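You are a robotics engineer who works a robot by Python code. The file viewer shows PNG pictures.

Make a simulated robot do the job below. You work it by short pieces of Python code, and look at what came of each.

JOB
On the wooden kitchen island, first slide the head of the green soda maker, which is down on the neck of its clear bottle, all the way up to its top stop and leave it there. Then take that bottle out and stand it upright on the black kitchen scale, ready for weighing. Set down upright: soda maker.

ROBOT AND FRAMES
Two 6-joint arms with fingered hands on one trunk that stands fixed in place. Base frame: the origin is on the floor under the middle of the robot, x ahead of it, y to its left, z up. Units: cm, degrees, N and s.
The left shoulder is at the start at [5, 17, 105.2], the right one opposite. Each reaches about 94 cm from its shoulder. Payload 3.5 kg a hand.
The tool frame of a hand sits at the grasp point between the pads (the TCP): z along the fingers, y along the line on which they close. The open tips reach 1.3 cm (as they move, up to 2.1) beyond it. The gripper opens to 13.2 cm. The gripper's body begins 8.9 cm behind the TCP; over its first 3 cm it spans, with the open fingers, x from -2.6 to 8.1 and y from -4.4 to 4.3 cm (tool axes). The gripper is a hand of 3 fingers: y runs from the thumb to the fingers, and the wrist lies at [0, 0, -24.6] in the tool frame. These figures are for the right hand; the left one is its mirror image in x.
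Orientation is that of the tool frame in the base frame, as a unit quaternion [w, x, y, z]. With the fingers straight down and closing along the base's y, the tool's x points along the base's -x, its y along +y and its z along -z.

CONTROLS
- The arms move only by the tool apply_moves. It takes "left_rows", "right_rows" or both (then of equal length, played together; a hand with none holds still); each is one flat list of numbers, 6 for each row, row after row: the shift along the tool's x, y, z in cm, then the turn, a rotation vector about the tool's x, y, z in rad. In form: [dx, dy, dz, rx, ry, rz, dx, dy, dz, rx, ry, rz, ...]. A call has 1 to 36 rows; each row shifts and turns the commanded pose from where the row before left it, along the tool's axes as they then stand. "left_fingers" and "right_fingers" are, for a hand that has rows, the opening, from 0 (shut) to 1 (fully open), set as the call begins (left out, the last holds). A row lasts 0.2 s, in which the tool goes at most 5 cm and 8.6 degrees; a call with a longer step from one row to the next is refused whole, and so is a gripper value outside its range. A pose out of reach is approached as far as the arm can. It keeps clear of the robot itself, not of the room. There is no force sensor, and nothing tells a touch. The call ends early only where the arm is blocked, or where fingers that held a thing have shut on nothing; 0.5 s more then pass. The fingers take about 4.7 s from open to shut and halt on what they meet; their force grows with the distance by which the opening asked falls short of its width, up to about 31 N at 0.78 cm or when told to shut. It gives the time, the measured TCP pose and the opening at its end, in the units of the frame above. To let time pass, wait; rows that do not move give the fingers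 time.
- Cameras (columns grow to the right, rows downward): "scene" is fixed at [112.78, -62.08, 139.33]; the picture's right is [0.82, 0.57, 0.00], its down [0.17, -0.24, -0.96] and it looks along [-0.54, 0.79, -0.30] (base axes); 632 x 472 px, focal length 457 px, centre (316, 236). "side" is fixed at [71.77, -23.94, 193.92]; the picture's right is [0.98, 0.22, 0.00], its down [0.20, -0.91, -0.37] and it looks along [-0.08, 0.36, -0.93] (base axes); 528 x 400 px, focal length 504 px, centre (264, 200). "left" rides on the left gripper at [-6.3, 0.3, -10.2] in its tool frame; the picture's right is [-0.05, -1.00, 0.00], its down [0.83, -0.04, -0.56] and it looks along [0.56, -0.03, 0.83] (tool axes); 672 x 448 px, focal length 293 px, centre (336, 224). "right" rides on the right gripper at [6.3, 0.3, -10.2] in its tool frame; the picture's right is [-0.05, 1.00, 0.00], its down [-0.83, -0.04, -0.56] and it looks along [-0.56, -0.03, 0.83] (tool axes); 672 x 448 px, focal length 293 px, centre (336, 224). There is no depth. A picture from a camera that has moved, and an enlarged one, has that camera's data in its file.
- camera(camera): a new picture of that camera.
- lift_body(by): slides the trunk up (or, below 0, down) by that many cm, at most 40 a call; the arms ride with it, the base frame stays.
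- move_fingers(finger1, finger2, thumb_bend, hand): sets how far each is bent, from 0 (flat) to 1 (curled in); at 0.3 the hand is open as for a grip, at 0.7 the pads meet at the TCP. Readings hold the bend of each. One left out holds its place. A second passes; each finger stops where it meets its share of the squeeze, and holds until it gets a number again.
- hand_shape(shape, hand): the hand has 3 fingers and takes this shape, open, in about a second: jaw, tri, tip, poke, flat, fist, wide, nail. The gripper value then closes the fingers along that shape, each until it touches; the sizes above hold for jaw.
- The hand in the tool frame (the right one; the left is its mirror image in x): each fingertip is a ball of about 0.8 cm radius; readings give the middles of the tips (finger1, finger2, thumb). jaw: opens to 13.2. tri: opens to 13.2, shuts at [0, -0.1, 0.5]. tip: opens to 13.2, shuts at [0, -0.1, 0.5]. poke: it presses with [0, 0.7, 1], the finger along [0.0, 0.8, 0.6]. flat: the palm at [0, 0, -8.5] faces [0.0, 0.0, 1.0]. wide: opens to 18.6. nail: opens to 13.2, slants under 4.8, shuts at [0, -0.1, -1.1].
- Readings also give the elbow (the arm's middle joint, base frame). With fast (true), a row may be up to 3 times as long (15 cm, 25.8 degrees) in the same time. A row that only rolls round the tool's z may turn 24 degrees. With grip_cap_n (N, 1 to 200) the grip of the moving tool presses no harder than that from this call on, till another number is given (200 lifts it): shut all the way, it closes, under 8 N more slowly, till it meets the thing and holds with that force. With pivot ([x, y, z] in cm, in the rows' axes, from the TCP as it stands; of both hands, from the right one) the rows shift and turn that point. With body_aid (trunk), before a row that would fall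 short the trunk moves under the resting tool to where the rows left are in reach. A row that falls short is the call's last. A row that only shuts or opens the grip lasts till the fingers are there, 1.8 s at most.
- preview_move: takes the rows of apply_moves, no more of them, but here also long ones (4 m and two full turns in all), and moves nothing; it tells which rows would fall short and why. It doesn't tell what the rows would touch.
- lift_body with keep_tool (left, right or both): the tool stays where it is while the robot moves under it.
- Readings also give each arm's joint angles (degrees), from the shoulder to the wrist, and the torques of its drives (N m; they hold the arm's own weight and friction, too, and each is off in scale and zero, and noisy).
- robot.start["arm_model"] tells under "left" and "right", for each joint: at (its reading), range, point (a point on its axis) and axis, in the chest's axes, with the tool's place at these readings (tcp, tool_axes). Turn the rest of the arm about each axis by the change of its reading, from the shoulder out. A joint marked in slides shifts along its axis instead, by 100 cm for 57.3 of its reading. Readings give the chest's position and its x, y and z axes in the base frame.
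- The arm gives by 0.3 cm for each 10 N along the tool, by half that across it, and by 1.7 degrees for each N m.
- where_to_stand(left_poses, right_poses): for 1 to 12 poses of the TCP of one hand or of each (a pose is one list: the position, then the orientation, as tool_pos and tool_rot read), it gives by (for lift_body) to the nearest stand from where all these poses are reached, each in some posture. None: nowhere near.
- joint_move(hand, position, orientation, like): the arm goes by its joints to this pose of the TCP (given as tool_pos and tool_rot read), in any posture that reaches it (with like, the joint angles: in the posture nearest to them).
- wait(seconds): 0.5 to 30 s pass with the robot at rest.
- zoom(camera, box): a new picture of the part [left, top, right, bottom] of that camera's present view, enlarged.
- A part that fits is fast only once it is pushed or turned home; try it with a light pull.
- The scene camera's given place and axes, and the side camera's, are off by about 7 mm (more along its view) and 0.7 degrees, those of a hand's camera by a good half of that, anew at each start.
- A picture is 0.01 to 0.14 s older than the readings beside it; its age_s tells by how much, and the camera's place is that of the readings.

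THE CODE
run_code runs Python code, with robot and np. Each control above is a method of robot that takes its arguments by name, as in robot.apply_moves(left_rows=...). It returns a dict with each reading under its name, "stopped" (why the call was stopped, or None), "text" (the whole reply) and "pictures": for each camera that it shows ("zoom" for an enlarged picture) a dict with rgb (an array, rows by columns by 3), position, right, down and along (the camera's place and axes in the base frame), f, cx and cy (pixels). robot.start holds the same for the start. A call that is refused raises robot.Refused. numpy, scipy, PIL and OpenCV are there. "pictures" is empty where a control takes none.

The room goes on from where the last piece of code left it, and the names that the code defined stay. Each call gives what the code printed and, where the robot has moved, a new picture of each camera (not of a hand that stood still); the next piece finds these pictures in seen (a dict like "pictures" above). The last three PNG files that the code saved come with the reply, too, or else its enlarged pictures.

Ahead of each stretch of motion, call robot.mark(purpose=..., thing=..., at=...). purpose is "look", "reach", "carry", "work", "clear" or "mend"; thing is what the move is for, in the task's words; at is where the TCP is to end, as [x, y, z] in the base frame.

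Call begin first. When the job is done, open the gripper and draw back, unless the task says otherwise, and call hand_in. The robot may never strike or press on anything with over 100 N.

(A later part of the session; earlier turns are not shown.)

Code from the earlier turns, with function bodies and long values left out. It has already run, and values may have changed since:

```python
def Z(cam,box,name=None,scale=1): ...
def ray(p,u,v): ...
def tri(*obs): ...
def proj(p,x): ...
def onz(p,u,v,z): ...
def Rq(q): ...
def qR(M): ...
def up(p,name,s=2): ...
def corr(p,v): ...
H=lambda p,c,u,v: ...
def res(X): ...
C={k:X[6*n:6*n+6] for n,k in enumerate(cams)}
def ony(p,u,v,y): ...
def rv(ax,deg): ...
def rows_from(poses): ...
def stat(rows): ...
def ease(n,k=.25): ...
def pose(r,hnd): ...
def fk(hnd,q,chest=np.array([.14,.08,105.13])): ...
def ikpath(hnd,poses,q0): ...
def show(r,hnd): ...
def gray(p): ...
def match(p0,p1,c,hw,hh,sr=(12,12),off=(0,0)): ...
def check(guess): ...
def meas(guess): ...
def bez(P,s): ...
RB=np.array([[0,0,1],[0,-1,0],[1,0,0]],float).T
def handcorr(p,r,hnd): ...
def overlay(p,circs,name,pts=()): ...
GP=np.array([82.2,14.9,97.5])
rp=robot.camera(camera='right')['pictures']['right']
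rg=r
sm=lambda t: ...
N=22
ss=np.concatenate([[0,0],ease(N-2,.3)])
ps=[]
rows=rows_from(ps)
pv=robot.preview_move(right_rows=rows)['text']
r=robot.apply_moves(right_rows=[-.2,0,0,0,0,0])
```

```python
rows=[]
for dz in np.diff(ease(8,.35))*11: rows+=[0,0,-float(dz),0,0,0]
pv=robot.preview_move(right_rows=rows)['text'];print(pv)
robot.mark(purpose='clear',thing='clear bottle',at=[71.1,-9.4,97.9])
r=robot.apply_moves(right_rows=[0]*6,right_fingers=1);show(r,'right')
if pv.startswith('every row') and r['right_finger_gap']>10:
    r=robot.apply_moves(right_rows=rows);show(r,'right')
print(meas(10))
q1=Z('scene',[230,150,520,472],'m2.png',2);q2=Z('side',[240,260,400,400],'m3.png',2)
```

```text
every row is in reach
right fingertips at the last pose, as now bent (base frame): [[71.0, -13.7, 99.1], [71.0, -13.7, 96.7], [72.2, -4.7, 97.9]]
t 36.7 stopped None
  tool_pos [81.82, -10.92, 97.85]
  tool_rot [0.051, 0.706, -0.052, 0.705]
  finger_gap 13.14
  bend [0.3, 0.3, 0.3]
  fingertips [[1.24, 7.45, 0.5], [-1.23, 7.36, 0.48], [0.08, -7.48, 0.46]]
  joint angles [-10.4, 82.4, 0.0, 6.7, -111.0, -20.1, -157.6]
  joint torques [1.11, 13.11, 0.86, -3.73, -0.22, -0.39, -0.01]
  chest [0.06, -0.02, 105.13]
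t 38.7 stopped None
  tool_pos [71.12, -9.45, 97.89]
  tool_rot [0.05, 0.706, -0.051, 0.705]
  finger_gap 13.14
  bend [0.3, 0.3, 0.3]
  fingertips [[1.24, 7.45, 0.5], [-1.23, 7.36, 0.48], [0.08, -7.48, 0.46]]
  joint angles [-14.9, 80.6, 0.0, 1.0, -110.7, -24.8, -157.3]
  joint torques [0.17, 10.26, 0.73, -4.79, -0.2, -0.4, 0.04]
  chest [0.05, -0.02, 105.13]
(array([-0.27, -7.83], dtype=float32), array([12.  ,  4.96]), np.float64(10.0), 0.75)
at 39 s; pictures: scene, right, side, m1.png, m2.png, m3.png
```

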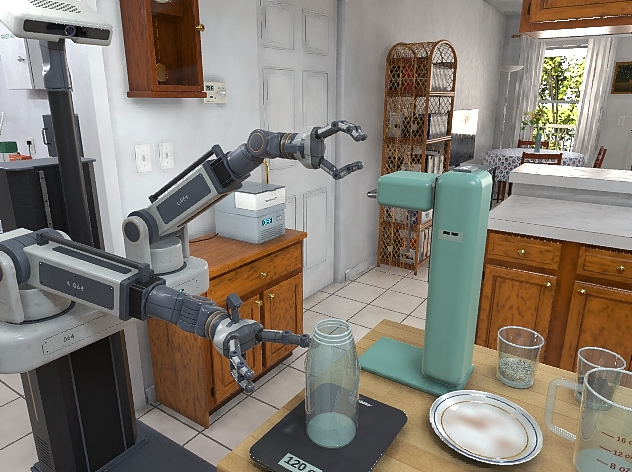

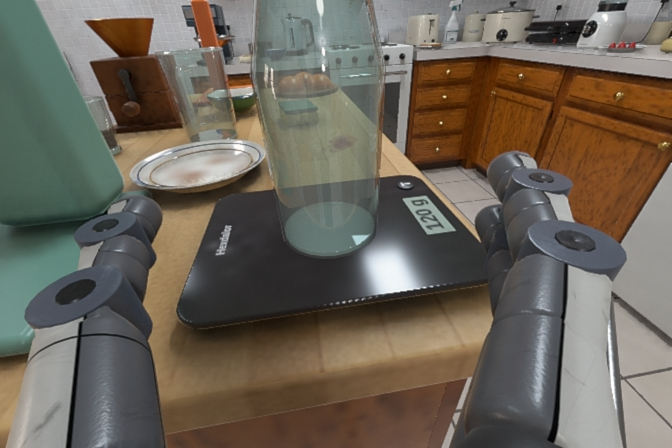

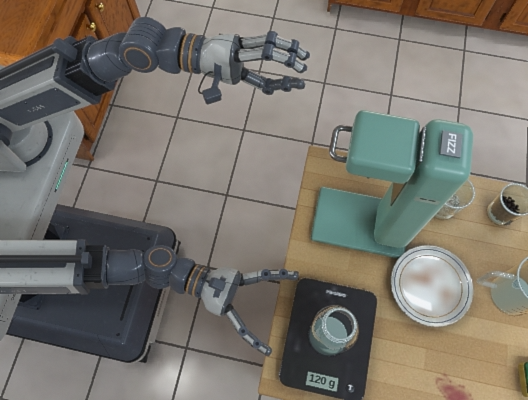

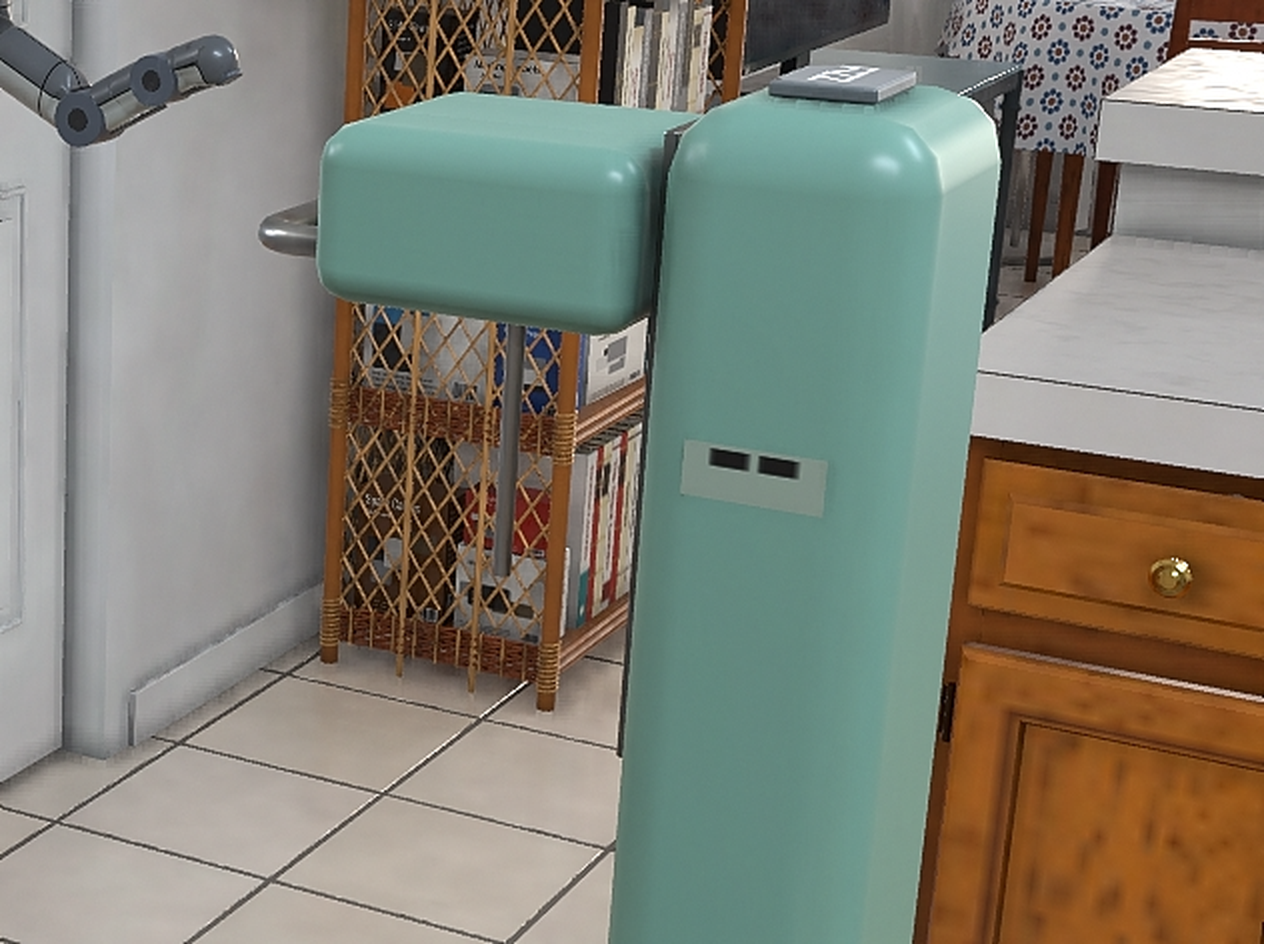

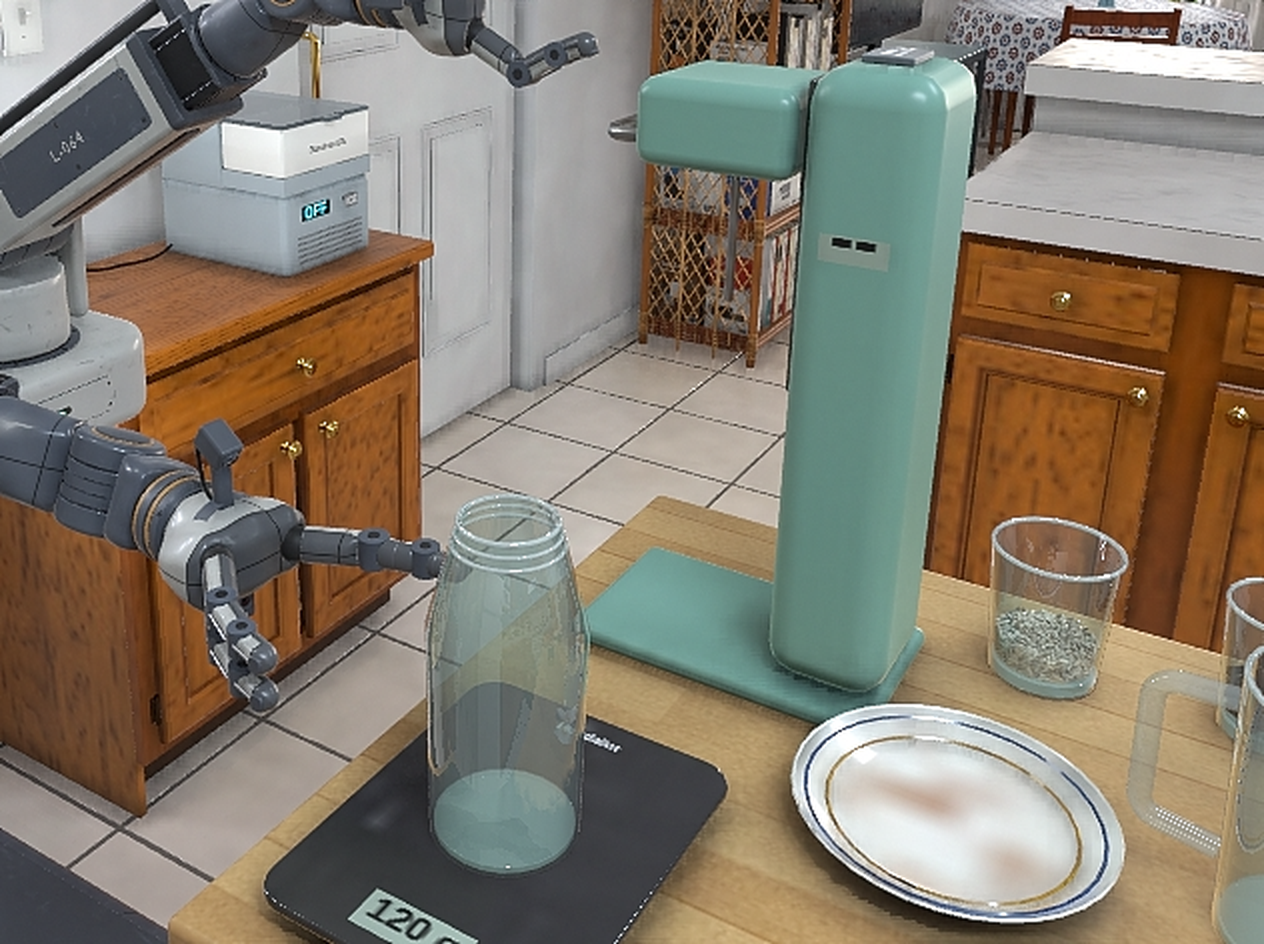

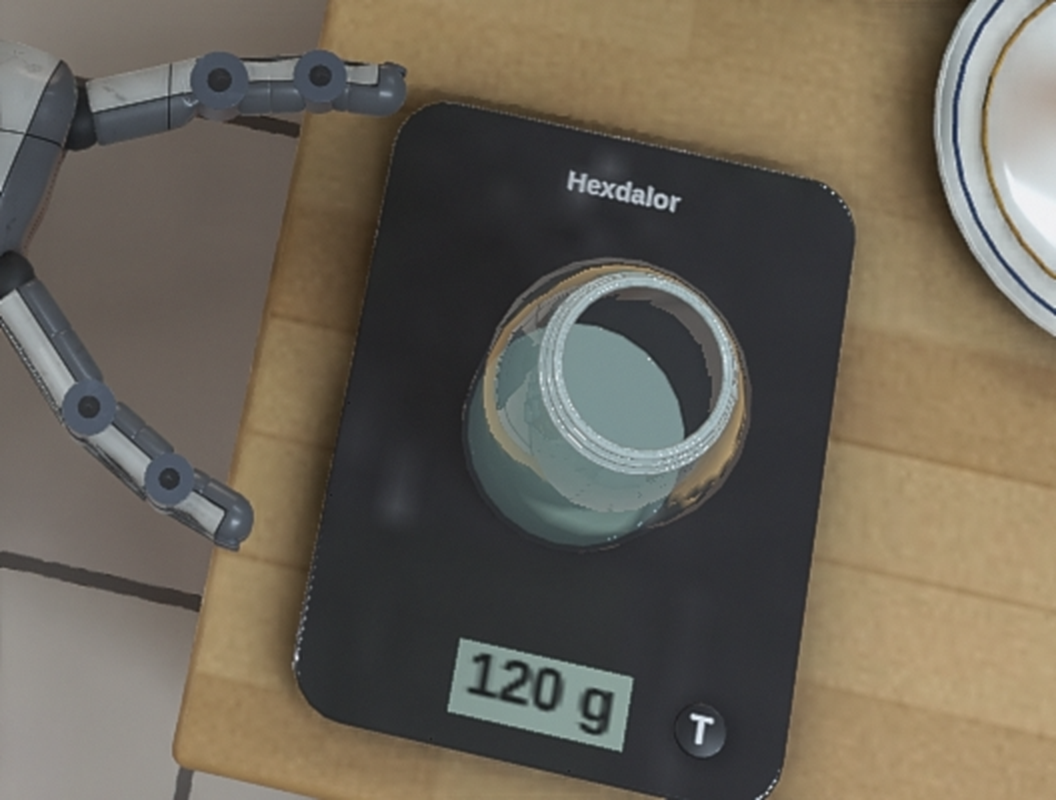

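Request:
hand_in()

```text
Handed in.
```

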